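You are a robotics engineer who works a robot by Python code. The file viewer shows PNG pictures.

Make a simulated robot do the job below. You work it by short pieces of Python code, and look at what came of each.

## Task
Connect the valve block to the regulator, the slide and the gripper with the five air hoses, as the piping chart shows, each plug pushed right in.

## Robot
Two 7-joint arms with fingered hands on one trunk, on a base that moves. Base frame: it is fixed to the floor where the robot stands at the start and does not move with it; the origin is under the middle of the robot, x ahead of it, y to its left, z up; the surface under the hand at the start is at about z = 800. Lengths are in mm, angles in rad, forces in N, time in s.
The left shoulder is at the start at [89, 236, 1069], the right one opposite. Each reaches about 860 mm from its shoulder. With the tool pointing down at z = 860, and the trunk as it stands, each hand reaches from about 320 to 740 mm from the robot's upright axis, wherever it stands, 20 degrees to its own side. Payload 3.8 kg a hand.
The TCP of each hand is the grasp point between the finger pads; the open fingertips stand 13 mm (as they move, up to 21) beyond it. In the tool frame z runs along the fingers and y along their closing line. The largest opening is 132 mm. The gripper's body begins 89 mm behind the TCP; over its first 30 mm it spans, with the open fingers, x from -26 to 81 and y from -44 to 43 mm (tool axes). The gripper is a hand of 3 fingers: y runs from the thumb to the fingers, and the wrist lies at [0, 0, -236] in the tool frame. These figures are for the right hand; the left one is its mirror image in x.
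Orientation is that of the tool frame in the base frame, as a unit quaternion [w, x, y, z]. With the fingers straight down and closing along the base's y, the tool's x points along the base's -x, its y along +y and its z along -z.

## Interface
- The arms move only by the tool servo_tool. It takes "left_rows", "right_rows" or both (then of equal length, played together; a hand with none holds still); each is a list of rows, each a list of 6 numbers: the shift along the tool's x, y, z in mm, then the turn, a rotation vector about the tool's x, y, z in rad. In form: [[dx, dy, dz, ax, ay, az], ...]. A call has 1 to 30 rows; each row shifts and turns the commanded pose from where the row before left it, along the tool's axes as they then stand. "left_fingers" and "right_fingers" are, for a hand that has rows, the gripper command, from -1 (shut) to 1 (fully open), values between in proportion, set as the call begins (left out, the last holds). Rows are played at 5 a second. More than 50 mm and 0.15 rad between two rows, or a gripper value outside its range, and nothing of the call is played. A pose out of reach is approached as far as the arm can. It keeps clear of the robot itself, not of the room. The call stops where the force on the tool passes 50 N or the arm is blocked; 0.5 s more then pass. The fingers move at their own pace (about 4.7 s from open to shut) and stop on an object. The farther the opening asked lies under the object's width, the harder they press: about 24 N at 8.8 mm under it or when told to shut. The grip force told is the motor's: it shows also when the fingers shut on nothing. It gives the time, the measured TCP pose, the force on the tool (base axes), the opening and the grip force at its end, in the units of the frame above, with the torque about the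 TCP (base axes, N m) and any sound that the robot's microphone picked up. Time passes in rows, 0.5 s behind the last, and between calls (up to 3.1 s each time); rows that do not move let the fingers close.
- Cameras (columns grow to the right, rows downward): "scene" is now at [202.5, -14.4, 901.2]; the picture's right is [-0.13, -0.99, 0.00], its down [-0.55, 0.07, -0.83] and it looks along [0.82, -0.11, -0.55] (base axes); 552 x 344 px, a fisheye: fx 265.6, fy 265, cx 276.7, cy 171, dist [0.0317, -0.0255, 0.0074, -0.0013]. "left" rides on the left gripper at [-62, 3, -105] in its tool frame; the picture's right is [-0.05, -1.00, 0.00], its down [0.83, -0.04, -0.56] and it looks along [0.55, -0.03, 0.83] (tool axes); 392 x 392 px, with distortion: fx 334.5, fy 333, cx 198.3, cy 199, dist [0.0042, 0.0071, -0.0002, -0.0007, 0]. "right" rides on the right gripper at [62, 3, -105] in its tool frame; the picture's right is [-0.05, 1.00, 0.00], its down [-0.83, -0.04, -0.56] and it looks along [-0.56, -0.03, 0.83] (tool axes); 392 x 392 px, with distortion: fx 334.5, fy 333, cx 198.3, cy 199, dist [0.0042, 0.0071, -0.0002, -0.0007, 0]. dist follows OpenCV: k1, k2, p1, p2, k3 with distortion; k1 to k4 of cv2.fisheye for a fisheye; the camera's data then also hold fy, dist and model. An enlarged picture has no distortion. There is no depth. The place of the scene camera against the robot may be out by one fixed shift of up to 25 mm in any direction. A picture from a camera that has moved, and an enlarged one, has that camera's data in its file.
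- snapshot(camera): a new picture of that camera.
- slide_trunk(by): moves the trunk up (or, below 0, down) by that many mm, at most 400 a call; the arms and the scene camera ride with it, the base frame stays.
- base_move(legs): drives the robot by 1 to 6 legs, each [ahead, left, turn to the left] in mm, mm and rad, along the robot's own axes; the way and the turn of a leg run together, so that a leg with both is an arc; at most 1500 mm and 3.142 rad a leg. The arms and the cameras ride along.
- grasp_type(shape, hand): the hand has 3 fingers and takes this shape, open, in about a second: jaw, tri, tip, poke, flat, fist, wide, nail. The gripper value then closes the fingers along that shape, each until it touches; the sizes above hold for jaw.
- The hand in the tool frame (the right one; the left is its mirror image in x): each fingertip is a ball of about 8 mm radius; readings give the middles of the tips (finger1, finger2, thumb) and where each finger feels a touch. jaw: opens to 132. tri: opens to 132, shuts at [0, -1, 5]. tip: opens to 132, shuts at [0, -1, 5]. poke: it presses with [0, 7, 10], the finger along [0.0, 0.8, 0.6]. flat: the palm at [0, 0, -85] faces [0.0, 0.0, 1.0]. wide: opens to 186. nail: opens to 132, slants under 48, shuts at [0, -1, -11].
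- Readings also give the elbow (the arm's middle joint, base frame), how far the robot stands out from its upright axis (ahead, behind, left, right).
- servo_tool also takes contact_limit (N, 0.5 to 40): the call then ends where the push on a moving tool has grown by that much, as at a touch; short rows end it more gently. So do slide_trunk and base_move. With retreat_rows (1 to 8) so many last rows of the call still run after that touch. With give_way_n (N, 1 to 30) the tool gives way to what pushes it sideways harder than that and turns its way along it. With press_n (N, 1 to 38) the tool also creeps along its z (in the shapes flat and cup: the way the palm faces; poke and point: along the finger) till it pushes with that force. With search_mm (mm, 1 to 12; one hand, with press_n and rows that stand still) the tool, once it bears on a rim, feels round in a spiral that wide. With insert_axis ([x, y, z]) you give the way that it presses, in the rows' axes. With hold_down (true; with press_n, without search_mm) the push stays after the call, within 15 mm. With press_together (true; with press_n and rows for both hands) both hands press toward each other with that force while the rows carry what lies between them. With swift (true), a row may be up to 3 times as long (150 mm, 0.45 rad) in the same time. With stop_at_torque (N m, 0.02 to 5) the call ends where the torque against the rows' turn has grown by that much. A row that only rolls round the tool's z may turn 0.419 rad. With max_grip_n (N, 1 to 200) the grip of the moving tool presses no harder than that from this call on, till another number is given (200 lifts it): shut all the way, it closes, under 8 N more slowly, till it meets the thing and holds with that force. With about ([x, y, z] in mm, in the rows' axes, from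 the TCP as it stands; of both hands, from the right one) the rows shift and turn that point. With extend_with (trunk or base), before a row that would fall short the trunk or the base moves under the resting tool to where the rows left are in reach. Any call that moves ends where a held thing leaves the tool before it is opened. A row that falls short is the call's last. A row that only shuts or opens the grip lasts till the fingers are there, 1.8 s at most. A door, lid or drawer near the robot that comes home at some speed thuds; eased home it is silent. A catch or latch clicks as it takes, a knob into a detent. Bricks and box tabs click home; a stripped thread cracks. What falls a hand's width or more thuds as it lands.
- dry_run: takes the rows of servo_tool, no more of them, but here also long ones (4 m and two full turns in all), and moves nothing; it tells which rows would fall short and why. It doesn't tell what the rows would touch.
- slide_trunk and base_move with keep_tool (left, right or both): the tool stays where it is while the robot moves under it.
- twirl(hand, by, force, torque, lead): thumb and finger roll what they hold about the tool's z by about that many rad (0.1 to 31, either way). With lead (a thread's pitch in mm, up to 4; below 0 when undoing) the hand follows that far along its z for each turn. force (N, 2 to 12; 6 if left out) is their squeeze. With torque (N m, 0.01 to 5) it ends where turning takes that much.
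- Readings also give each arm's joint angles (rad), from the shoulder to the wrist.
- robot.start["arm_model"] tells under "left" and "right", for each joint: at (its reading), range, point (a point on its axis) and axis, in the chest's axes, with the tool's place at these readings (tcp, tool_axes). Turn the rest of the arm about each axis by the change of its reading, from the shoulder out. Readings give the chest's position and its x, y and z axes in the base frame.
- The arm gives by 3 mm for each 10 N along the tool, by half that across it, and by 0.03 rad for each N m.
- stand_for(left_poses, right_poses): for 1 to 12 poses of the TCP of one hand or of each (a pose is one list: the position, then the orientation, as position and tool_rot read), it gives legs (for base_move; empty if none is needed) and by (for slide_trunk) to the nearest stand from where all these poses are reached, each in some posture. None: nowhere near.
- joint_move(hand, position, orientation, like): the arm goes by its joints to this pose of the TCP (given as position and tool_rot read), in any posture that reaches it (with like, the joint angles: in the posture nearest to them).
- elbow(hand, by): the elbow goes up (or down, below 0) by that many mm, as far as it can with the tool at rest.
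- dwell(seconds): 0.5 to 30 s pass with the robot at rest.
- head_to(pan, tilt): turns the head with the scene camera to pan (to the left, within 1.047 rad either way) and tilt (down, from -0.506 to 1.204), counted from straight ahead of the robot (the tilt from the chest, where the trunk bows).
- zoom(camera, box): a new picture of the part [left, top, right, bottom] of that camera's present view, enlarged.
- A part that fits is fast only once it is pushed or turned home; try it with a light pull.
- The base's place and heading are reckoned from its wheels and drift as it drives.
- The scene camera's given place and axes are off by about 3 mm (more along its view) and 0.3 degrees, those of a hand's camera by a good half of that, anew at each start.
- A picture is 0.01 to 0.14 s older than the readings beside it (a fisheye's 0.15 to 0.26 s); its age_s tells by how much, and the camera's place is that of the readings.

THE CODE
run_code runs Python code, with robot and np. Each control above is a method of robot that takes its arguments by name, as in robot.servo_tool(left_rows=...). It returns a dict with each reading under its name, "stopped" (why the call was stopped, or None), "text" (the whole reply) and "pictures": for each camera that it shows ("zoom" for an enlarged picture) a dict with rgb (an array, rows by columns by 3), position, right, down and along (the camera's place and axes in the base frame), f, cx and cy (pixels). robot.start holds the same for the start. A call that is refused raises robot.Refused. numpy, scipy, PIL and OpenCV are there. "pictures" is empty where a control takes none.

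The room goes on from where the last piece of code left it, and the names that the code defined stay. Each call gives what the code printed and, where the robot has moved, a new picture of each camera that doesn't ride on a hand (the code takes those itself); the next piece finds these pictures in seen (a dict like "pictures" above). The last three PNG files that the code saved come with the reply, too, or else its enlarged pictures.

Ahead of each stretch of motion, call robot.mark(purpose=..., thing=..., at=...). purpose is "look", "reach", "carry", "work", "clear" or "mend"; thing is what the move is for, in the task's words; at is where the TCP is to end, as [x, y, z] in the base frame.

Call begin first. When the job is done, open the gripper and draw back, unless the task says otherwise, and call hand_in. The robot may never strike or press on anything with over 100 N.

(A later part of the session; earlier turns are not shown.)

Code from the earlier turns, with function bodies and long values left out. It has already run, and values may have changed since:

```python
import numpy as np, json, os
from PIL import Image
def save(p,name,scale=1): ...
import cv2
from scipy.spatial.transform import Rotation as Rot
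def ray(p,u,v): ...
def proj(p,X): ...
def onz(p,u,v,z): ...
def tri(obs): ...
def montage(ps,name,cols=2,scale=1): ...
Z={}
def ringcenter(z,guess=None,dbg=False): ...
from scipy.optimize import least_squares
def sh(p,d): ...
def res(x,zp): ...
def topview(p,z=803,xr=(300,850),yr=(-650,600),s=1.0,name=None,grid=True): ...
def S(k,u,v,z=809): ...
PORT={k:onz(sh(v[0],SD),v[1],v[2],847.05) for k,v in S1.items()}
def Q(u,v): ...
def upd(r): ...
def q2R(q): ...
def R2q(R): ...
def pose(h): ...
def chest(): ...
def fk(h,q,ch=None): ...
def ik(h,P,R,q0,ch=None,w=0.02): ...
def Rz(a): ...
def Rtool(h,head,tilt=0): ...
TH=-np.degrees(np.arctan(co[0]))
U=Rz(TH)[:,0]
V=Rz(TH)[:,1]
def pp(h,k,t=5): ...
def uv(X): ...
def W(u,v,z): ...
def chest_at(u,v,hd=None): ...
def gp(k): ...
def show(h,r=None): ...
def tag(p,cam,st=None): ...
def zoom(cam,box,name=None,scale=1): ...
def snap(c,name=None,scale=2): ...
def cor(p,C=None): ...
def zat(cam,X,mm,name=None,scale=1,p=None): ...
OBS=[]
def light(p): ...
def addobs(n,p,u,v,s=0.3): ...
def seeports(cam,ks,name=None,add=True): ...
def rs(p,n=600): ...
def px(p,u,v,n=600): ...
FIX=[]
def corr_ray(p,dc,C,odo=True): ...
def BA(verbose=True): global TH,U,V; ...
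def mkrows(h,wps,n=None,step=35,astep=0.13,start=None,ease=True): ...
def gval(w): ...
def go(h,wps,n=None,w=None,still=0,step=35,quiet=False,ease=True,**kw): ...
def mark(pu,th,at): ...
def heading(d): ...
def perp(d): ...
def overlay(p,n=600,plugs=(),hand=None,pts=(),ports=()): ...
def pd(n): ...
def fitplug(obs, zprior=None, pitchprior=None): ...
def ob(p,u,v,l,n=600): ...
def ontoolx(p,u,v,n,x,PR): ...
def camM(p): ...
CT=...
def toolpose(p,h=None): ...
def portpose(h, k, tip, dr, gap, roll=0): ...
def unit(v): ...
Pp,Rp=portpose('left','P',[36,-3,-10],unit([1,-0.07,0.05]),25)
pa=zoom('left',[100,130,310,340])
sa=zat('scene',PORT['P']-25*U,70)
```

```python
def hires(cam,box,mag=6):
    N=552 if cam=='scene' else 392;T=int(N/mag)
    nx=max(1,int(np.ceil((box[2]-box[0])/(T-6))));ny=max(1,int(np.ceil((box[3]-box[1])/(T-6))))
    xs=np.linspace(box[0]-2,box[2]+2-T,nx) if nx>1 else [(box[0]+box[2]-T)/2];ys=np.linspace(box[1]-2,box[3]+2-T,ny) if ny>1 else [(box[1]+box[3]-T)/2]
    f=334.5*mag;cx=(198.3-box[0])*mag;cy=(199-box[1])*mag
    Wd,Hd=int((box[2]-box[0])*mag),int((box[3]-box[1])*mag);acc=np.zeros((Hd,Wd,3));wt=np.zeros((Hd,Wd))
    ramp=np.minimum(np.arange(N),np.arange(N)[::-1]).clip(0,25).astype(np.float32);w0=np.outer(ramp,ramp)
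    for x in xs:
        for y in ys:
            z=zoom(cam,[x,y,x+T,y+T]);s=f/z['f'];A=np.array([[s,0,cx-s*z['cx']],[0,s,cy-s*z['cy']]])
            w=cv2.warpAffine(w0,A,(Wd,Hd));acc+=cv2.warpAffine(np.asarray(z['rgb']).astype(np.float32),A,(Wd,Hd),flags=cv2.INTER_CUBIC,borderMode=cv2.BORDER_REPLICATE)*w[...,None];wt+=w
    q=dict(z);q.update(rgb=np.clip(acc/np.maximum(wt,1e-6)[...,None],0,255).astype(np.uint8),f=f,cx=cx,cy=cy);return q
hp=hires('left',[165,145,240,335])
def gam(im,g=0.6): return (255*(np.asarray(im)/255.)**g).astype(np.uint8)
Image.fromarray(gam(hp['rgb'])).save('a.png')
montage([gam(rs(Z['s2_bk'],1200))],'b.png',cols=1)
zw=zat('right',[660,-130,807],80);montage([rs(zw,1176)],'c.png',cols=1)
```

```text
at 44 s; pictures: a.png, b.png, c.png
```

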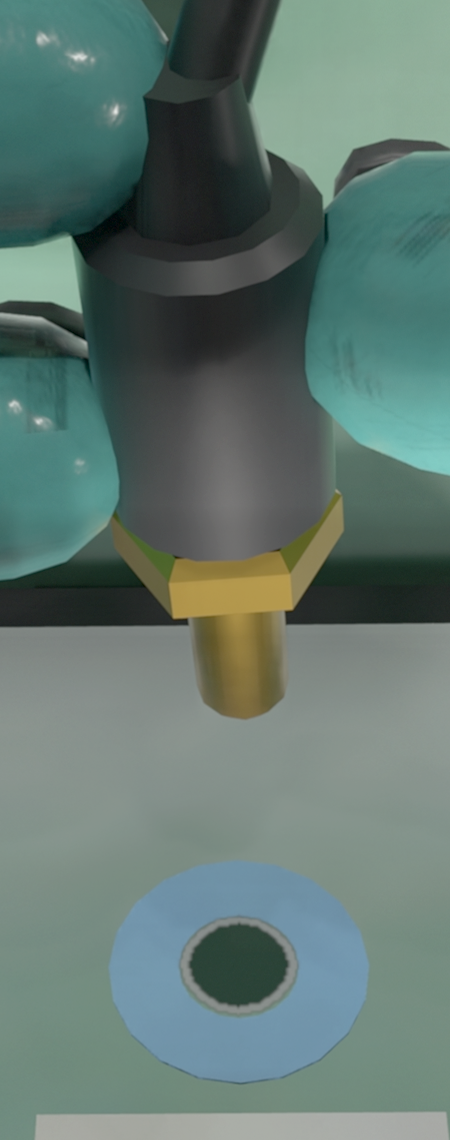

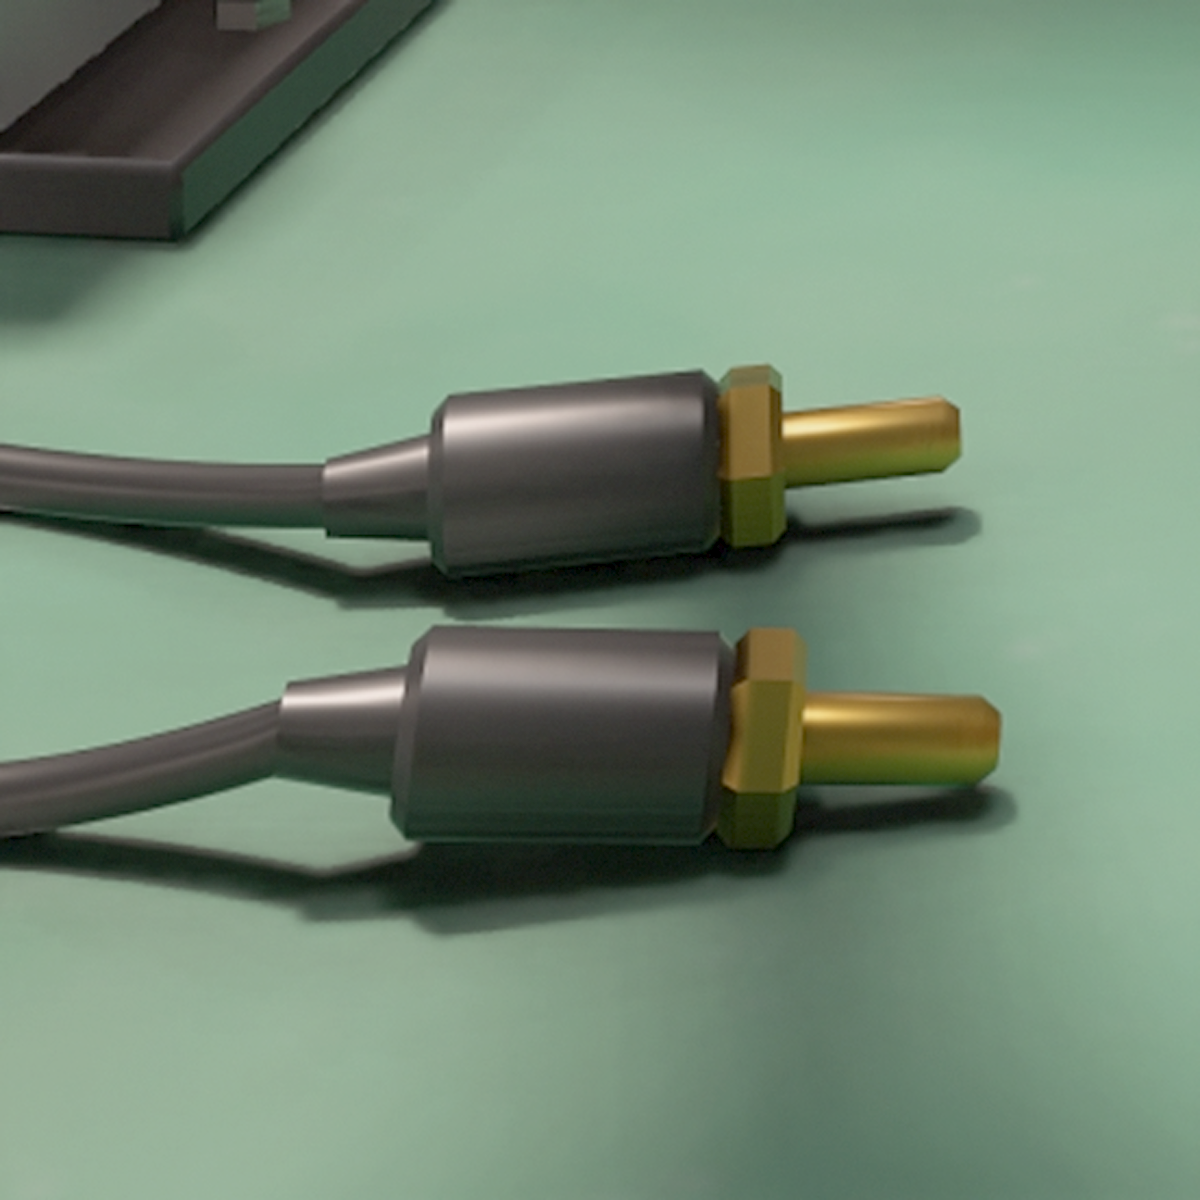

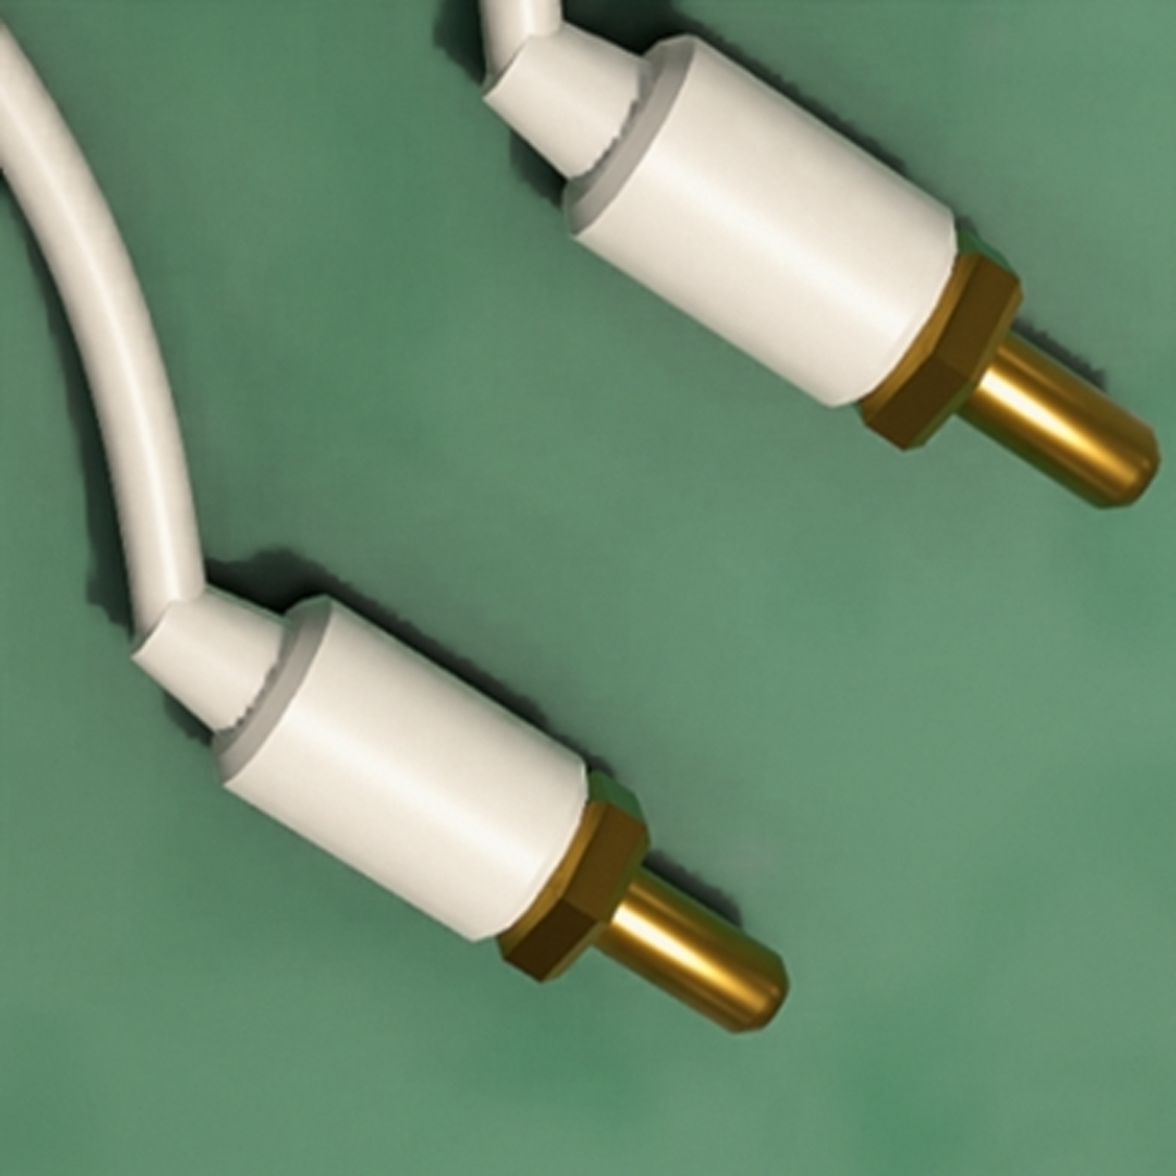

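```python
SHP=dict(l1=1.2,rp=3.0,lh1=14.9,lh2=18.1,Rh=7.6,lb1=20.2,lb2=40.0,lb3=41.2,r3=5.8,r4=4.1,lb4=49.,r5=2.9)
def circles(S_): return {'pin':(S_['l1'],S_['rp']),'bf':(S_['lb1'],7.),'br':(S_['lb2'],7.),'rf':(S_['lb3'],S_['r3']),'bb':(S_['lb3'],S_['r4']),'be':(S_['lb4'],S_['r5'])}
def dirv(y,p_): return np.array([np.cos(y)*np.cos(p_),np.sin(y)*np.cos(p_),np.sin(p_)])
def pin_proj(q,X):
    c=(X-q['position'])@camM(q);return c[...,:2]/c[...,2:]*q['f']+[q['cx'],q['cy']]
AN=np.linspace(0,2*np.pi,181)
def segdist(pt,pl_):
    a=pl_[:-1];b=pl_[1:];ab=b-a;t=np.clip(((pt-a)*ab).sum(1)/np.maximum((ab**2).sum(1),1e-12),0,1);return np.linalg.norm(a+t[:,None]*ab-pt,axis=1).min()
def featres(q,x,feats,S_,sc=1):
    t=x[:3];d=dirv(x[3],x[4]);a,b=perp(d);out=[];CI=circles(S_)
    for k,pts in feats.items():
        for pt in pts:
            pt=(np.array(pt)+.5)*sc-.5
            if k in CI:
                l,r_=CI[k];out.append(segdist(pt,pin_proj(q,t-l*d+r_*(np.outer(np.cos(AN),a)+np.outer(np.sin(AN),b)))))
            elif k[:2]=='e_' or k[:2]=='s_':
                l,r_=CI[k[2:]];n=unit(np.cross(d,t-q['position']))
                E=[pin_proj(q,np.array([t-l*d+s*r_*n,t-(l+10)*d+s*r_*n])) for s in (1,-1)]
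                if k[0]=='e': out+=list(min((e[0]-pt for e in E),key=np.linalg.norm))
                else: out.append(min(((lambda w,v:w[0]*v[1]-w[1]*v[0])(unit(e[1]-e[0]),pt-e[0]) for e in E),key=abs))
            else:
                an=x[5]+np.arange(6)*np.pi/3;vv=pin_proj(q,t-S_[k]*d+S_['Rh']*(np.outer(np.cos(an),a)+np.outer(np.sin(an),b)))-pt
                out+=list(vv[np.argmin(np.linalg.norm(vv,axis=1))])
    return np.array(out)
F=[(cor(Z['s2_bk']),552/1200,pd('bkf'),{'e_be':[(323,459),(326,535)],'e_bb':[(430,435),(431,541)],'e_br':[(447,394),(450,578)],'br':[(441,487)],'rf':[(427,487)],'e_bf':[(701,369),(705,551)],'lh1':[(769,364),(770,386),(771,477),(773,545)],'lh2':[(729,366),(729,388),(730,479),(732,547)],'e_pin':[(945,395),(946,472)]}),
(cor(Z['s2_bk']),552/1200,pd('bkn'),{'e_be':[(289,683),(283,767)],'e_br':[(433,624),(412,840)],'br':[(409,745)],'e_bf':[(718,631),(698,845)],'lh1':[(795,629),(793,681),(785,791),(781,850)],'lh2':[(750,628),(749,680),(739,790),(734,849)],'e_pin':[(985,695),(978,786)]}),
(cor(zw),1/3,pd('whn'),{'e_be':[(491,102),(560,18)][:0],'e_br':[(577,237),(697,36)],'br':[(655,150)],'e_bf':[(832,406),(953,211)],'lh1':[(906,449),(971,377),(1021,280)],'lh2':[(866,424),(931,351),(981,254)],'e_pin':[(1097,506),(1151,422)]}),
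(cor(hp),1,(PORT['P']-25*U,U),{'lh2':[(169,572),(291,564),(340,490)],'lh1':[(173,618),(293,609),(344,528)],'br':[(207,296),(110,272),(300,255),(323,205)],'bf':[(228,560),(160,551),(300,535)],'s_bf':[(335,450),(78,260),(84,305)],'s_pin':[(190,630),(195,675),(285,630),(287,670)],'pin':[(243,719),(215,712),(270,710)],'rf':[(203,265),(130,251),(280,237)],'bb':[(200,245),(150,238),(255,228)]})]
keys=list(SHP)
x0=[]
for q,sc,(t,d),fe in F:
    best=min((least_squares(lambda x:featres(q,x,fe,SHP,sc),np.r_[t,np.arctan2(d[1],d[0]),np.arcsin(d[2]),ro],x_scale=[1,1,1,.03,.03,.1]) for ro in (0,.35,.7)),key=lambda s:s.cost);x0+=list(best.x);print(best.cost)
def ff(x):
    S_=dict(zip(keys,x[:len(keys)]));return np.concatenate([featres(q,x[len(keys)+6*i:len(keys)+6*i+6],fe,S_,sc) for i,(q,sc,_,fe) in enumerate(F)]+[(x[:len(keys)]-np.array(list(SHP.values())))*0.5])
s=least_squares(ff,np.r_[list(SHP.values()),x0],loss='soft_l1',x_scale='jac');print(s.cost,dict(zip(keys,s.x.round(2))))
for i,(q,sc,(t,d),fe) in enumerate(F):
    x=s.x[len(keys)+6*i:][:6];print(x[:3],np.degrees(x[3:]),'range ratio',np.linalg.norm(x[:3]-q['position'])/np.linalg.norm(t-q['position']),t,heading(d),np.degrees(d[2]))
SFIT=dict(zip(keys,s.x))
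P,R=toolpose(hp);print('in tool',R.T@(x[:3]-P),R.T@dirv(x[3],x[4]))
e=ringcenter(hp,np.array([238,970]));print(e)
zA=zoom('left',[48,275,113,340]);eA=ringcenter(zA);print(eA)
for uu in (752,754,756):
    out=[]
    for z_,e_ in ((hp,e),(zA,eA)):
        pts=cv2.ellipse2Poly((int(e_[0][0]*50),int(e_[0][1]*50)),(int(e_[1][0]*25),int(e_[1][1]*25)),int(round(e_[2])),0,360,5)/50
        Q_=np.array([(lambda o,d:uv(o+d*(uu-o@U)/(d@U)))(*ray(cor(z_),*pt)) for pt in pts]);ee=cv2.fitEllipse(Q_[:,1:].astype(np.float32));out.append(ee)
    print(uu,out)
```

```text
29.009968430136677
47.623723039515134
11.94216511040662
158.79925422305675
49.90887318312261 {'l1': np.float64(0.55), 'rp': np.float64(3.12), 'lh1': np.float64(14.62), 'lh2': np.float64(18.02), 'Rh': np.float64(7.31), 'lb1': np.float64(19.98), 'lb2': np.float64(40.33), 'lb3': np.float64(41.37), 'r3': np.float64(5.89), 'r4': np.float64(4.2), 'lb4': np.float64(49.74), 'r5': np.float64(2.8)}
[728.92  29.38 801.83] [-76.65  -0.3   19.49] range ratio 1.0247862223489748 [721.2   27.36 805.81] -77.49673561656097 0.052899587901941304
[687.48  19.19 799.27] [-82.54  -5.31   1.01] range ratio 1.0242777698235144 [680.89  17.58 803.26] -78.54875326076055 -7.320351414772056
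[663.37 -92.48 787.24] [50.75  0.21 29.64] range ratio 1.045911478916427 [657.21 -94.88 806.76] 52.10923175939936 0.980951107176949
[764.52 364.63 840.41] [-1.38 -2.8  58.26] range ratio 1.0247586529044805 [762.89 362.68 843.79] -4.827290928402476 -0.0
in tool [35.34 -4.06 -5.04] [ 0.99 -0.13  0.1 ]
((238.40341186523438, 971.8117065429688), (223.47267150878906, 261.0157775878906), 91.30317687988281)
((209.0614471435547, 211.69253540039062), (243.55303955078125, 311.4532470703125), 77.75814056396484)
752 [((427.2029113769531, 847.8433227539062), (18.61567497253418, 18.653783798217773), 89.68306732177734), ((375.1216125488281, 848.7974853515625), (19.19139862060547, 23.159669876098633), 120.58106994628906)]
754 [((427.2244567871094, 846.4277954101562), (18.91806411743164, 18.956762313842773), 89.67510986328125), ((374.2972106933594, 847.3974609375), (19.50312042236328, 23.53583526611328), 120.58096313476562)]
756 [((427.2460021972656, 845.01220703125), (19.22042465209961, 19.259756088256836), 89.69145965576172), ((373.4728088378906, 845.9973754882812), (19.814823150634766, 23.912010192871094), 120.58089447021484)]
at 44 s; pictures: 179_zoom.png
```

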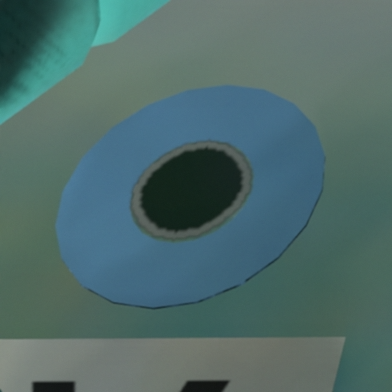

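```python
def samp(im,uv_):
    sh_=uv_.shape[:-1];m=uv_.reshape(-1,2).astype(np.float32);n=len(m);pad=(-n)%1000
    m=np.concatenate([m,np.zeros((pad,2),np.float32)]).reshape(-1,1000,2)
    o=cv2.remap(im,m[...,0].copy(),m[...,1].copy(),cv2.INTER_LINEAR,borderMode=cv2.BORDER_REPLICATE)
    return o.reshape((-1,)+im.shape[2:])[:n].reshape(sh_+im.shape[2:])
RR=9.6
def ringfit(p,X0,search=5.):
    q=cor(p);im=cv2.GaussianBlur(np.asarray(p['rgb']).astype(np.float32),(0,0),0.8);bl=im[...,2]-0.5*(im[...,0]+im[...,1]);H_,W_=bl.shape
    an=np.linspace(0,2*np.pi,120,endpoint=False);E=np.outer(np.cos(an),V)+np.outer(np.sin(an),[0,0,1]);Ez=np.array([0,0,1.])
    g=np.arange(-search,search+.01,0.33);cs=np.array([X0+a*V+b*Ez for a in g for b in g])
    sc=np.clip(samp(bl,pin_proj(q,cs[:,None]+(RR-.7)*E))-samp(bl,pin_proj(q,cs[:,None]+(RR+.7)*E)),-10,20).sum(1);c=cs[sc.argmax()];r_=RR
    for w in (1.2,0.7):
        rs_=r_+np.linspace(-w,w,61);uv_=pin_proj(q,c+rs_[None,:,None]*E[:,None]);pr=samp(bl,uv_)
        a=pr[:,:8].mean(1);b=pr[:,-8:].mean(1);ok=(a-b>10)&(a>0.6*np.percentile(a,85))&(uv_.min((1,2))>1)&(uv_[...,0].max(1)<W_-2)&(uv_[...,1].max(1)<H_-2)
        if ok.sum()<15: return None
        re=rs_[0]+2*w*np.clip((pr-b[:,None])/np.maximum(a-b,1)[:,None],0,1).mean(1)
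        pts=np.stack([re*np.cos(an),re*np.sin(an)],1)[ok]
        s=least_squares(lambda x:np.linalg.norm(pts-x[:2],axis=1)-x[2],[0,0,r_],loss='cauchy',f_scale=0.1)
        c=c+s.x[0]*V+s.x[1]*Ez;r_=s.x[2]
    return dict(c=c,r=r_,n=int((abs(s.fun)<0.2).sum()),X=q['position']+(c-q['position'])*RR/r_,px=pin_proj(q,c))
for cam in ('scene','right'):
    for k in ('C','D','OUT','IN','OPEN','SHUT'):
        if cam=='right' and k in 'CD': continue
        f_=ringfit(zat(cam,PORT[k],50),PORT[k]);print(cam,k,uv(f_['c']),round(f_['r'],3),f_['n'])
for z_,k in ((hp,'P'),(zA,'A')):
    f_=ringfit(z_,PORT[k]);print('left',k,uv(f_['c']),round(f_['r'],3),f_['n'])

def model_edges(x,cam,S_):
    # 3D points and tangents of the edges that the camera at cam can see
    t=x[:3];d=dirv(x[3],x[4]);a,b=perp(d);Pn=[];Tn=[];vis=[]
    w=cam-t;w=w-d*(w@d);D=np.linalg.norm(w);e1=w/D;e2=np.cross(d,e1)
    def side(l0,l1,r0,r1,n):
        l=np.linspace(l0,l1,n);r_=np.linspace(r0,r1,n)[:,None]
        for s in (1,-1): Pn.append(t-l[:,None]*d+r_*(s*e2*np.sqrt(1-(r_/D)**2)+e1*r_/D));Tn.append(np.tile(d,(n,1)))
    def arc(l,r_,am,n):
        an=np.radians(np.linspace(-am,am,n))[:,None];Pn.append(t-l*d+r_*(np.cos(an)*e1+np.sin(an)*e2));Tn.append(-np.sin(an)*e1+np.cos(an)*e2)
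    side(S_['l1']+.5,7.5,S_['rp'],S_['rp'],10);side(S_['lb1']+1,S_['lb2']-1,S_['rb'],S_['rb'],24)
    arc(S_['lb1'],S_['rb'],70,16);arc(S_['lb2'],S_['rb'],75,16)
    back=(t-cam)@d/np.linalg.norm(t-cam)
    if back>0.62: arc(S_['l1'],S_['rp'],70,12)
    elif back>0: arc(0,S_['r0'],50,12)
    else: arc(0,-S_['r0'],50,12)
    return np.concatenate(Pn),np.concatenate(Tn)
def hex_edges(x,cam,S_,faces=None):
    t=x[:3];d=dirv(x[3],x[4]);a,b=perp(d);an=x[5]+np.arange(7)*np.pi/3;vv=S_['Rh']*(np.outer(np.cos(an),a)+np.outer(np.sin(an),b));Pn=[];Tn=[]
    if faces is None: faces=[i for i in range(6) if unit(vv[i]+vv[i+1])@unit(cam-t+16*d)>0.2]
    s=np.linspace(.15,.85,5)[:,None]
    for i in faces:
        for l in (S_['lh1'],S_['lh2']): Pn.append(t-l*d+vv[i]*(1-s)+vv[i+1]*s);Tn.append(np.tile(unit(vv[i+1]-vv[i]),(5,1)))
    for i in sorted(set(faces)|{(i+1)%6 for i in faces}):
        Pn.append(t+vv[i]-(S_['lh1']+(S_['lh2']-S_['lh1'])*s)*d);Tn.append(np.tile(d,(5,1)))
    return np.concatenate(Pn),np.concatenate(Tn),faces
def edges2d(q,x,S_,faces=None,usehex=True):
    P1,T1=model_edges(x,q['position'],S_)
    if usehex:
        P2,T2,faces=hex_edges(x,q['position'],S_,faces);P1=np.r_[P1,P2];T1=np.r_[T1,T2]
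    u0=pin_proj(q,P1);tt=pin_proj(q,P1+0.05*T1)-u0;tt/=np.linalg.norm(tt,axis=1)[:,None]
    return u0,np.stack([-tt[:,1],tt[:,0]],1),faces
def prep(p,sig=1.0): return cv2.GaussianBlur((255*(np.asarray(p['rgb'])/255.)**0.8).astype(np.float32),(0,0),sig)
def match(im,u0,nn,w):
    s=np.arange(-w,w+.01,0.25);g=np.linalg.norm(samp(im,u0[:,None]+(s[None,:,None]+.75)*nn[:,None])-samp(im,u0[:,None]+(s[None,:,None]-.75)*nn[:,None]),axis=2)
    pk=(g>=np.roll(g,1,1))&(g>=np.roll(g,-1,1));pk[:,0]=pk[:,-1]=False
    gs=np.where(pk,np.sqrt(g),0)*np.exp(-0.5*(s/w)**2);i=gs.argmax(1);gm=g[np.arange(len(i)),i]*pk[np.arange(len(i)),i]
    return u0+s[i][:,None]*nn,np.clip((gm-2.5)/8,0,1)
def drawfit(p,x,S_,up=1):
    im=gam(cv2.resize(np.asarray(p['rgb']).astype(np.uint8),None,fx=up,fy=up,interpolation=cv2.INTER_CUBIC),0.7).copy()
    for u in edges2d(cor(p),x,S_)[0]: cv2.circle(im,tuple(int(round(v)) for v in ((u+.5)*up-.5)*16),20,(255,0,255),-1,cv2.LINE_AA,4)
    return im
S0={k:v*0.97 for k,v in SFIT.items()};S0.update(rb=6.8,l1=1.1,r0=1.8,rp=2.95)
for k in ('lh1','lh2','lb1','lb2','lb3','lb4'): S0[k]+=0.55
views=[]  # (picture, plug index)
xs=[]
for i,n in enumerate(('whn','whf')):
    t,d=pd(n);xs.append(np.r_[t+0.6*d,np.radians(51),0,np.radians(30)])
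    views+=[(zat('right',t-22*d,62),i),(zat('scene',t-22*d,62),i)]
def coarse(p,x,S_,rng=3.):
    q=cor(p);pxmm=q['f']/((x[:3]-q['position'])@q['along']);im=prep(p,0.2*pxmm);u0,nn,_=edges2d(q,x,S_,usehex=False)
    g=np.arange(-rng,rng+.01,.2)*pxmm;o=np.array([(a,b) for a in g for b in g]);h=0.25*pxmm
    sc=np.sqrt(np.linalg.norm(samp(im,o[:,None]+u0+h*nn)-samp(im,o[:,None]+u0-h*nn),axis=2)).sum(1);return o[sc.argmax()]/pxmm
# each view gets its own sideways offset; ranges come from the bundle fit
offs=[coarse(p,xs[i],S0) for p,i in views];print(offs)
kk=['l1','r0','rp','lh1','lh2','Rh','lb1','lb2','rb']
def unp(v):
    S_=dict(S0);S_.update(zip(kk,v));out=[]
    for j,(p,i) in enumerate(views):
        q=cor(p);o=v[len(kk)+6+3*j:][:3];x=xs[i].copy();x[3:]=v[len(kk)+3*i:][:3];x[:3]+=o[0]*q['right']+o[1]*q['down'];x[:3]+=(x[:3]-q['position'])*o[2]/100;out.append((q,x))
    return S_,out
v=np.r_[[S0[k] for k in kk],xs[0][3:],xs[1][3:],np.ravel([np.r_[o,0] for o in offs])]
ims=[prep(p) for p,_ in views]
for w in (7,6,5,4,3,2.5,2.5):
    S_,qx=unp(v);M=[]
    for (q,x),im in zip(qx,ims):
        u0,nn,fa=edges2d(q,x,S_);m,wt=match(im,u0,nn,w);M.append((m,nn,wt,fa))
    def f(v):
        S_,qx=unp(v);return np.concatenate([((edges2d(q,x,S_,fa)[0]-m)*nn).sum(1)*wt for (q,x),(m,nn,wt,fa) in zip(qx,M)]+[[v[len(kk)+8::3].mean()*5]*10,(v[:len(kk)]-[S0[k] for k in kk])])
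    s=least_squares(f,v,loss='soft_l1',f_scale=0.5,x_scale='jac');v=s.x
SM,qx=unp(v);print({k:round(SM[k],2) for k in kk},v[len(kk)+8::3],np.degrees(v[len(kk):][:6]),s.cost)
montage([drawfit(p,x,SM,1.5 if p['cam']=='right' else 1) for (p,i),(q,x) in zip(views,qx)],'a.png')
```

```text
scene C [754.53 266.05 843.64] 9.486 120
scene D [754.59 221.18 843.62] 9.488 120
scene OUT [754.46  11.1  843.63] 9.527 120
scene IN [ 754.75 -129.5   843.51] 9.557 120
scene OPEN [ 754.6  -265.33  843.56] 9.563 120
scene SHUT [ 754.34 -320.56  843.66] 9.572 120
right OUT [754.46  11.53 844.71] 9.605 120
right IN [ 754.75 -128.92  844.13] 9.643 120
right OPEN [ 754.6  -264.66  844.38] 9.606 120
right SHUT [ 754.34 -319.69  844.89] 9.605 120
left P [754.66 427.23 845.92] 9.446 120
left A [754.44 372.45 845.84] 9.422 120
[array([-0.4,  0.8]), array([0.4, 0.4]), array([-0.4,  1.4]), array([0.2, 0.4])]
{'l1': np.float64(1.1), 'r0': np.float64(1.79), 'rp': np.float64(2.97), 'lh1': np.float64(14.33), 'lh2': np.float64(18.05), 'Rh': np.float64(7.05), 'lb1': np.float64(19.43), 'lb2': np.float64(39.84), 'rb': np.float64(6.75)} [-0.39  0.23 -0.05  0.21] [50.58  0.48 28.93 50.61  0.42 28.85] 29.82541470046948
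at 44 s; pictures: a.png
```

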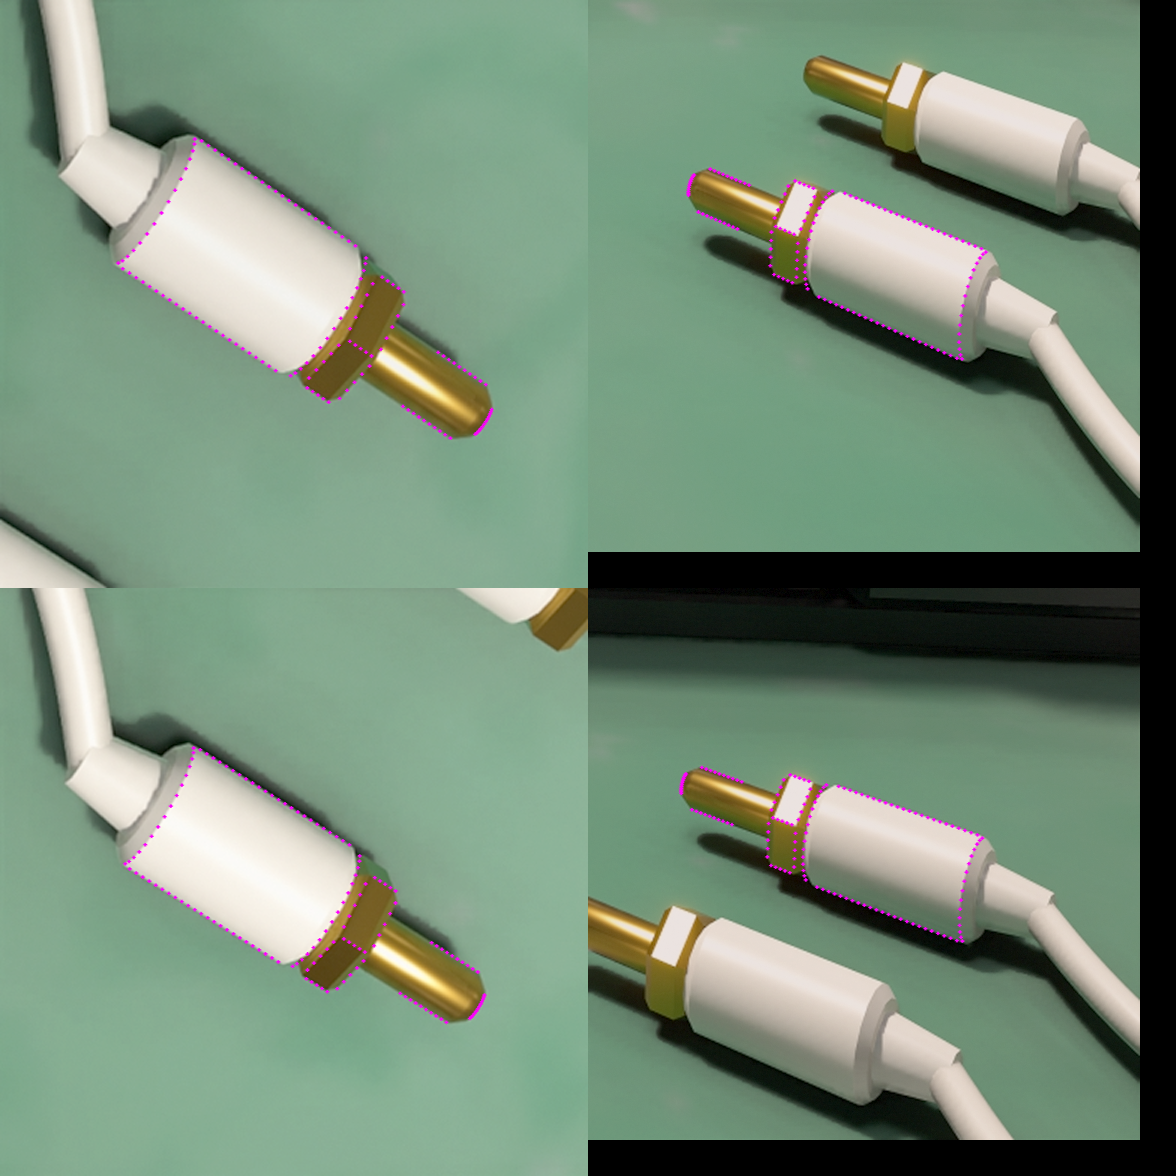

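```python
RR=9.53
SM.update(lh1=14.8,lh2=18.05,lb1=20.05,lb2=39.85,Rh=7.1,rb=6.76)
FIX[:]=FIX[:4]
FIX[:]=[f_[:4]+(1.1,) for f_ in FIX]
P,R=toolpose(Z['l3'])
for t,(u,v) in zip([[-12,20.4,4.5],[12,20.4,4.6],[0,-22.0,4.2]],[(160,293),(172,568),(724,454)]):
    a=px(Z['l3'],u,v,1000);FIX.append((P+R@np.array(t),light(a[0]),a[1],a[2],0.5))
for z_,k in ((hp,'P'),(zA,'A')): addobs(k,z_,*ringfit(z_,PORT[k])['px'])
OBS[:]=[(n,p,u,v,(s if p['cam']=='scene' else 1.2)) for n,p,u,v,s in OBS]
BA()
def refine(p,x,ws=(10,8,6,4,3,3),zprior=None,usehex=True):
    q=cor(p);im=prep(p);x=np.array(x,float);x0=x.copy()
    for w in ws:
        u0,nn,fa=edges2d(q,x,SM,usehex=usehex);m,wt=match(im,u0,nn,w)
        def f(x):
            e=((edges2d(q,x,SM,fa,usehex)[0]-m)*nn).sum(1)*wt
            return np.r_[e,(x[5]-x0[5])*0.1,zprior(x) if zprior else 0]
        s=least_squares(f,x,loss='cauchy',f_scale=max(0.7,w/4),x_scale=[1,1,1,.03,.03,.1]);x=s.x
    return x,float((wt*np.exp(-(s.fun[:len(wt)]/np.maximum(wt,1e-3)/1.2)**2)).sum())
xin=np.r_[cor(hp)['position']+0.975*(np.array([764.52,364.63,840.41])-F[3][0]['position']),np.radians([-1.4,-2.8,58.3])]
o=coarse(hp,xin,SM);q=cor(hp);xin[:3]+=o[0]*q['right']+o[1]*q['down']
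x,sc=refine(hp,xin);P,R=toolpose(hp);print(sc,uv(x[:3]),np.degrees(x[3:]),'tool',R.T@(x[:3]-P),R.T@dirv(*x[3:5]))
for z_,k in ((hp,'P'),(zA,'A')): print(k,uv(ringfit(z_,PORT[k])['X']),uv(ringfit(z_,PORT[k])['c']))
montage([drawfit(hp,x,SM,1.5)[:1150],overlay(pa,700,[(x[:3],dirv(*x[3:5]))],'left')],'a.png')
```

```text
{'shift': array([ 9.56, -4.92,  8.26]), 'scene': array([ 0.11, -0.23,  0.47, -0.29,  0.39,  0.03]), 'left': array([ 0.06,  2.91,  0.67, -0.06,  0.16, -0.01]), 'right': array([ 1.54, -0.71, -0.17,  0.01,  0.18,  0.01]), 'odo': {0: array([-2.09,  1.11, -0.14])}} TH -5.08103153366124
A [786.15 307.61 843.88] [755.82 376.03 843.88]
AIR [802.52 492.26 843.89] [755.77 561.4  843.89]
B [781.92 262.51 843.89] [755.6  330.73 843.89]
C [776.82 202.7  843.89] [755.82 270.7  843.89]
D [772.85 157.61 843.88] [755.85 225.44 843.88]
IN [ 741.84 -192.38  843.88] [ 755.96 -125.92  843.88]
OPEN [ 729.82 -327.57  843.88] [ 755.97 -261.65  843.88]
OUT [753.9  -52.37 843.9 ] [755.58  14.61 843.9 ]
P [791.27 362.57 843.86] [756.05 431.22 843.86]
SHUT [ 724.66 -382.52  843.87] [ 755.69 -316.84  843.87]
bkf_b [710.95  75.15 806.23] [701.5  137.82 806.23]
bkf_t [721.78  27.31 806.32] [716.53  91.13 806.32]
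bkn_b [671.89  64.85 809.91] [663.51 124.1  809.91]
bkn_t [681.12  17.48 804.02] [676.89  77.74 804.02]
whf_b [ 659.31 -157.72  805.7 ] [670.69 -98.71 805.7 ]
whf_t [ 688.27 -120.02  807.03] [696.2  -58.59 807.03]
whn_b [ 628.83 -132.3   805.94] [638.07 -76.09 805.94]
whn_t [657.96 -94.73 806.84] [663.76 -36.09 806.84]
  res whf_t right 0 [-0.24  0.68 -0.2 ]
  res whn_b right 0 [0.48 0.65 0.28]
  res bkn_t right 0 [0.4  0.32 0.4 ]
  res bkn_b right 0 [ 0.33 -0.64 -0.03]
  res OUT left 1 [1.17 0.29 0.29]
  res OUT right 1 [-0.5  -0.55 -0.44]
  res IN right 1 [-0.46 -0.36 -0.22]
  res OPEN right 1 [-0.7  -0.24 -0.25]
  res SHUT right 1 [-1.01 -0.15 -0.41]
  res bkn_t left 1 [ 0.77 -0.59  0.36]
  res bkn_b left 1 [ 0.56 -0.46  0.16]
  res bkf_t left 1 [ 0.35 -0.88  0.49]
  res bkf_b left 1 [ 0.55 -0.46  0.23]
  res bkn_t left 1 [-1.01 -0.2  -0.  ]
  res bkn_b left 1 [-0.83  0.7  -0.3 ]
  res bkf_b left 1 [-0.82  0.76 -0.5 ]
  res C left 1 [-0.37 -0.27 -0.47]
  res D left 1 [-0.45 -0.26 -0.5 ]
  res C left 1 [ 0.09  0.63 -0.32]
  res D left 1 [ 0.17  0.55 -0.27]
  res [405.81 115.96 928.64] scene 0 [-0.2   0.16 -0.55]
  res [411.37  92.7  930.8 ] scene 0 [ 0.27 -0.81 -0.54]
  res [552.79 143.03 930.67] scene 0 [-0.47  1.35  0.73]
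  res [372.4 157.4 983.7] scene 0 [ 0.28 -0.13 -1.17]
  res [654.76  60.51 832.9 ] left 1 [-0.41  0.43 -0.17]
  res [698.64  56.56 833.03] left 1 [ 0.58 -0.53  0.44]
rms 0.5812501616368824
90.11936458060327 [727.46 432.03 843.53] [-1.28 -4.01 58.38] tool [33.66 -5.06 -8.24] [ 0.98 -0.13  0.12]
P [754.9  431.73 844.98] [756.05 431.74 844.16]
A [755.31 376.42 844.84] [755.82 376.2  844.47]
at 44 s; pictures: a.png
```

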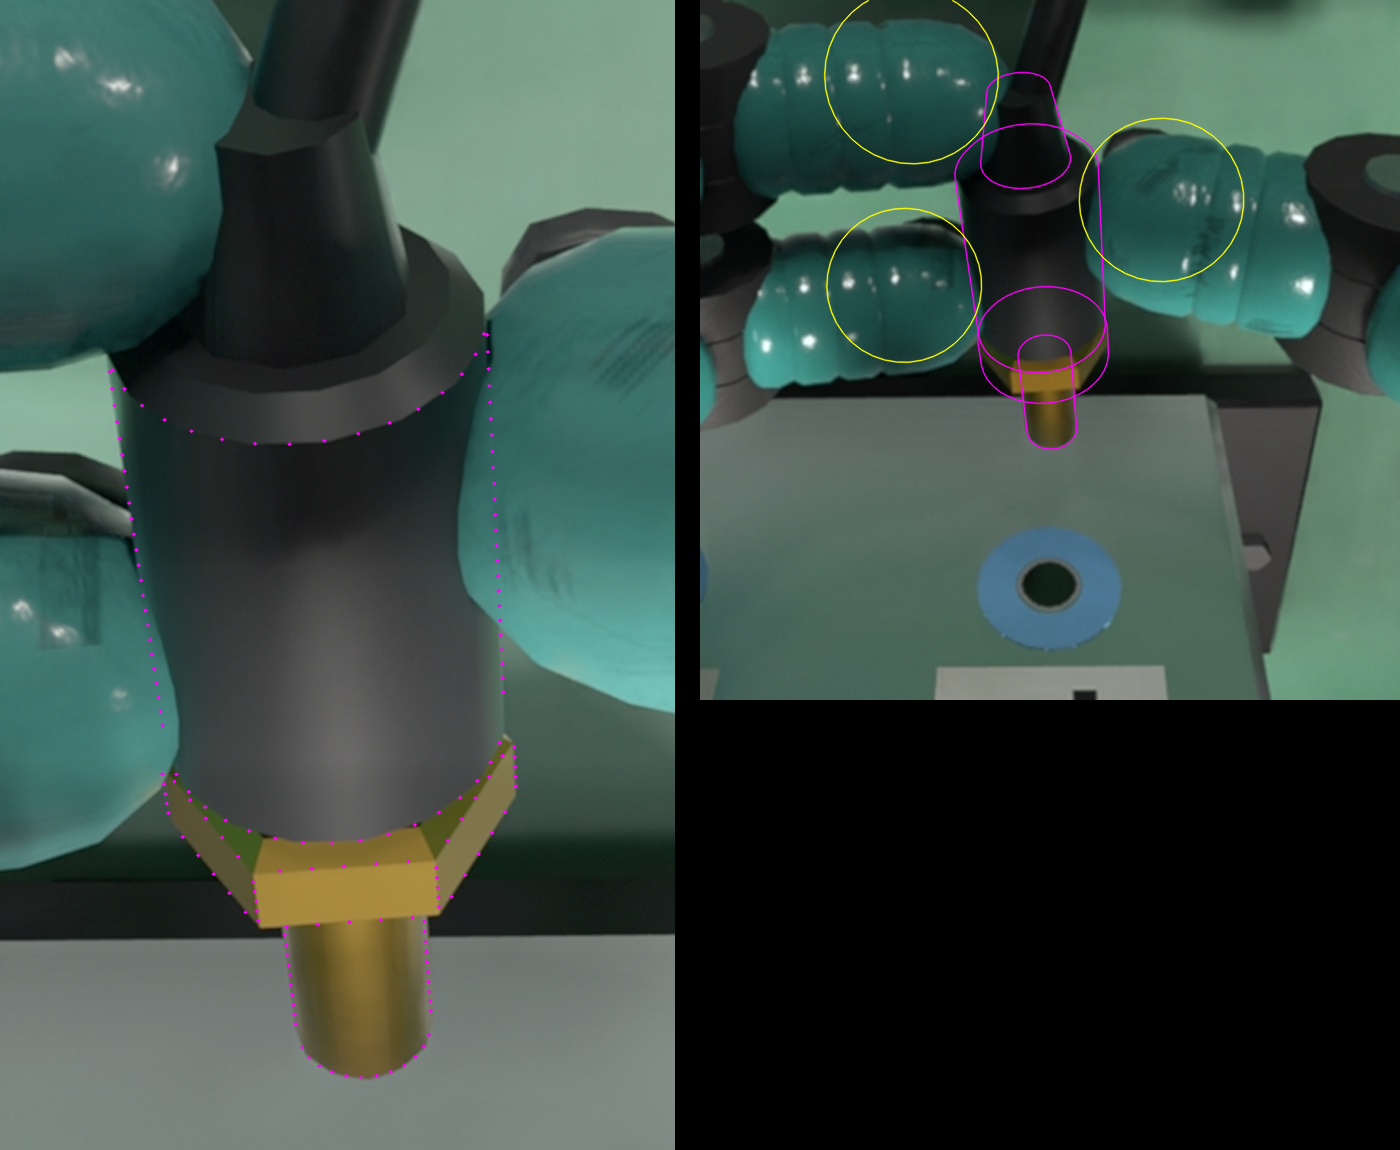

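```python
INH={}
def x2tool(x,P,R):
    d=dirv(*x[3:5]);a,b=perp(d);return R.T@(x[:3]-P),R.T@d,R.T@(np.cos(x[5])*a+np.sin(x[5])*b)
def tool2x(T_,P,R):
    d=R@unit(T_[1]);a,b=perp(d);e=R@T_[2];return np.r_[P+R@T_[0],np.arctan2(d[1],d[0]),np.arcsin(d[2]),np.arctan2(e@b,e@a)]
INH['left']=x2tool(x,P,R)
def globalfit(p,x0,sig=(2,2,1.5,5,6),N=2500,top=6,zprior=None,seed=0):
    q=cor(p);rng=np.random.default_rng(seed);pxmm=q['f']/((x0[:3]-q['position'])@q['along']);im=prep(p,0.2*pxmm);h=0.25*pxmm
    c0_=x0[:3]-25*dirv(*x0[3:5])
    def mk(v): y,pi=x0[3]+np.radians(v[3]),x0[4]+np.radians(v[4]);return np.r_[c0_+v[:3]+25*dirv(y,pi),y,pi,0]
    def score(vs):
        E=[edges2d(q,mk(v),SM,usehex=False) for v in vs];u0=np.array([e[0] for e in E]);nn=np.array([e[1] for e in E])
        return np.sqrt(np.clip(np.linalg.norm(samp(im,u0+h*nn)-samp(im,u0-h*nn),axis=2),0,45)).sum(1)-2*((vs/np.array(sig))**2).sum(1)
    vs=rng.normal(size=(N,5))*sig;sc=score(vs)
    for s_ in (0.35,0.2,0.1):
        i=np.argsort(-sc)[:30];nv=np.repeat(vs[i],20,0)+rng.normal(size=(600,5))*np.array(sig)*s_;vs=np.r_[vs[i],nv];sc=np.r_[sc[i],score(nv)]
    c=[]
    for i in np.argsort(-sc)[:top:3]:
        x,_=refine(p,mk(vs[i]),ws=(7,5),usehex=False,zprior=zprior)
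        for ro in np.radians([0,10,20,30,40,50]): x[5]=ro;c.append(refine(p,x,ws=(6,4,3),zprior=zprior))
    return max(c,key=lambda a:a[1])
def measure(h,k=None,name='a.png',glob=False,extra=()):
    hp=hires(h,[160,140,236,345 if k else 290]);P,R=toolpose(hp);x0=tool2x(INH[h],P,R);q=cor(hp)
    x,sc=refine(hp,x0)
    if glob or sc<65:
        g=globalfit(hp,x0)
        if g[1]>sc: x,sc=g
    INH[h]=x2tool(x,P,R);d=dirv(*x[3:5]);m=dict(h=h,P=P,R=R,x=x,d=d,hp=hp,sc=sc)
    print('fit %.0f'%sc,'in tool',INH[h][0],np.degrees(INH[h][1][1:]),'yaw err %.1f pitch %.1f'%(heading(d)-TH,np.degrees(x[4])))
    im=drawfit(hp,x,SM)
    if k:
        f_=ringfit(hp,PORT[k],4)
        if f_:
            m['X']=f_['X'] if f_['n']>70 else f_['c'];m['ring']=f_
            print('ring n',f_['n'],'at',uv(f_['X']),'plane',uv(f_['c']),'port-tip',uv(m['X']-x[:3]))
            for u in pin_proj(q,f_['X']+RR*(np.outer(np.cos(AN[::6]),V)+np.outer(np.sin(AN[::6]),[0,0,1]))): cv2.circle(im,tuple(int(v) for v in u*16),20,(255,0,0),-1,cv2.LINE_AA,4)
    if name: Image.fromarray(np.concatenate([im]+[rs(e,im.shape[0]) for e in extra],1)).save(name)
    return m
def rotto(a,b):
    ax=np.cross(a,b);s=np.linalg.norm(ax);return Rot.from_rotvec(ax/max(s,1e-12)*np.arctan2(s,a@b)).as_matrix()
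def relgo(h,start,wps,n=None,still=0,step=35,w=None,ease=True,**kw):
    a={h+'_rows':mkrows(h,wps,n,step,start=start,ease=ease)+[[0.]*6]*still}
    if w is not None: a[h+'_fingers']=gval(w)
    r=upd(robot.servo_tool(**a,**kw));show(h,r);return r
DZ={'left':0.,'right':0.}
def aligned(m,gap,rot=True):
    h=m['h'];R=(rotto(m['d'],U) if rot else np.eye(3))@m['R'];return m['X']+[0,0,DZ[h]]-gap*U-R@INH[h][0],R
m=measure('left','P')
r=relgo('left',(m['P'],m['R']),[aligned(m,10)+(3,),aligned(m,3)+(2,)],still=2)
m=measure('left','P',extra=[zat('scene',PORT['P'],70)])
```

```text
fit 90 in tool [33.64 -5.05 -8.26] [-7.46  6.79] yaw err 3.8 pitch -4.0
ring n 120 at [754.88 431.74 845.01] plane [756.05 431.75 844.16] port-tip [27.45 -0.28  1.46]
left t 45.0 P [751.2 364.  831.8] uv [716.01 429.1  831.8 ] head -12.7 tilt 6.6 F [0.3, -0.2, 0.0] M [0.02, 0.04, 0.01] w 8.1 g 6.9 stopped None
   tips [[-11.5, 10.8, -11.0], [12.4, 11.6, -11.5], [-0.1, -13.9, -12.3]] q [1.29, 1.583, -0.806, 1.662, 1.581, -1.412, -1.262]
    left_mean force [0.06, -0.11, 0.14]
    left_touch [[-5.9, 6.6, -10.5], [11.0, 4.6, -10.8], [1.3, -7.8, -11.7]]
    right_mean force [-0.31, 0.34, -0.46]
    left joints allow a turn about the tool's z of [1.745, -4.189]
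fit 83 in tool [34.28 -5.2  -8.05] [-7.57  5.7 ] yaw err 0.1 pitch 0.8
ring n 96 at [753.71 432.03 845.67] plane [756.05 431.92 843.82] port-tip [ 2.4  -0.34  0.76]
at 45 s; pictures: scene, a.png
```

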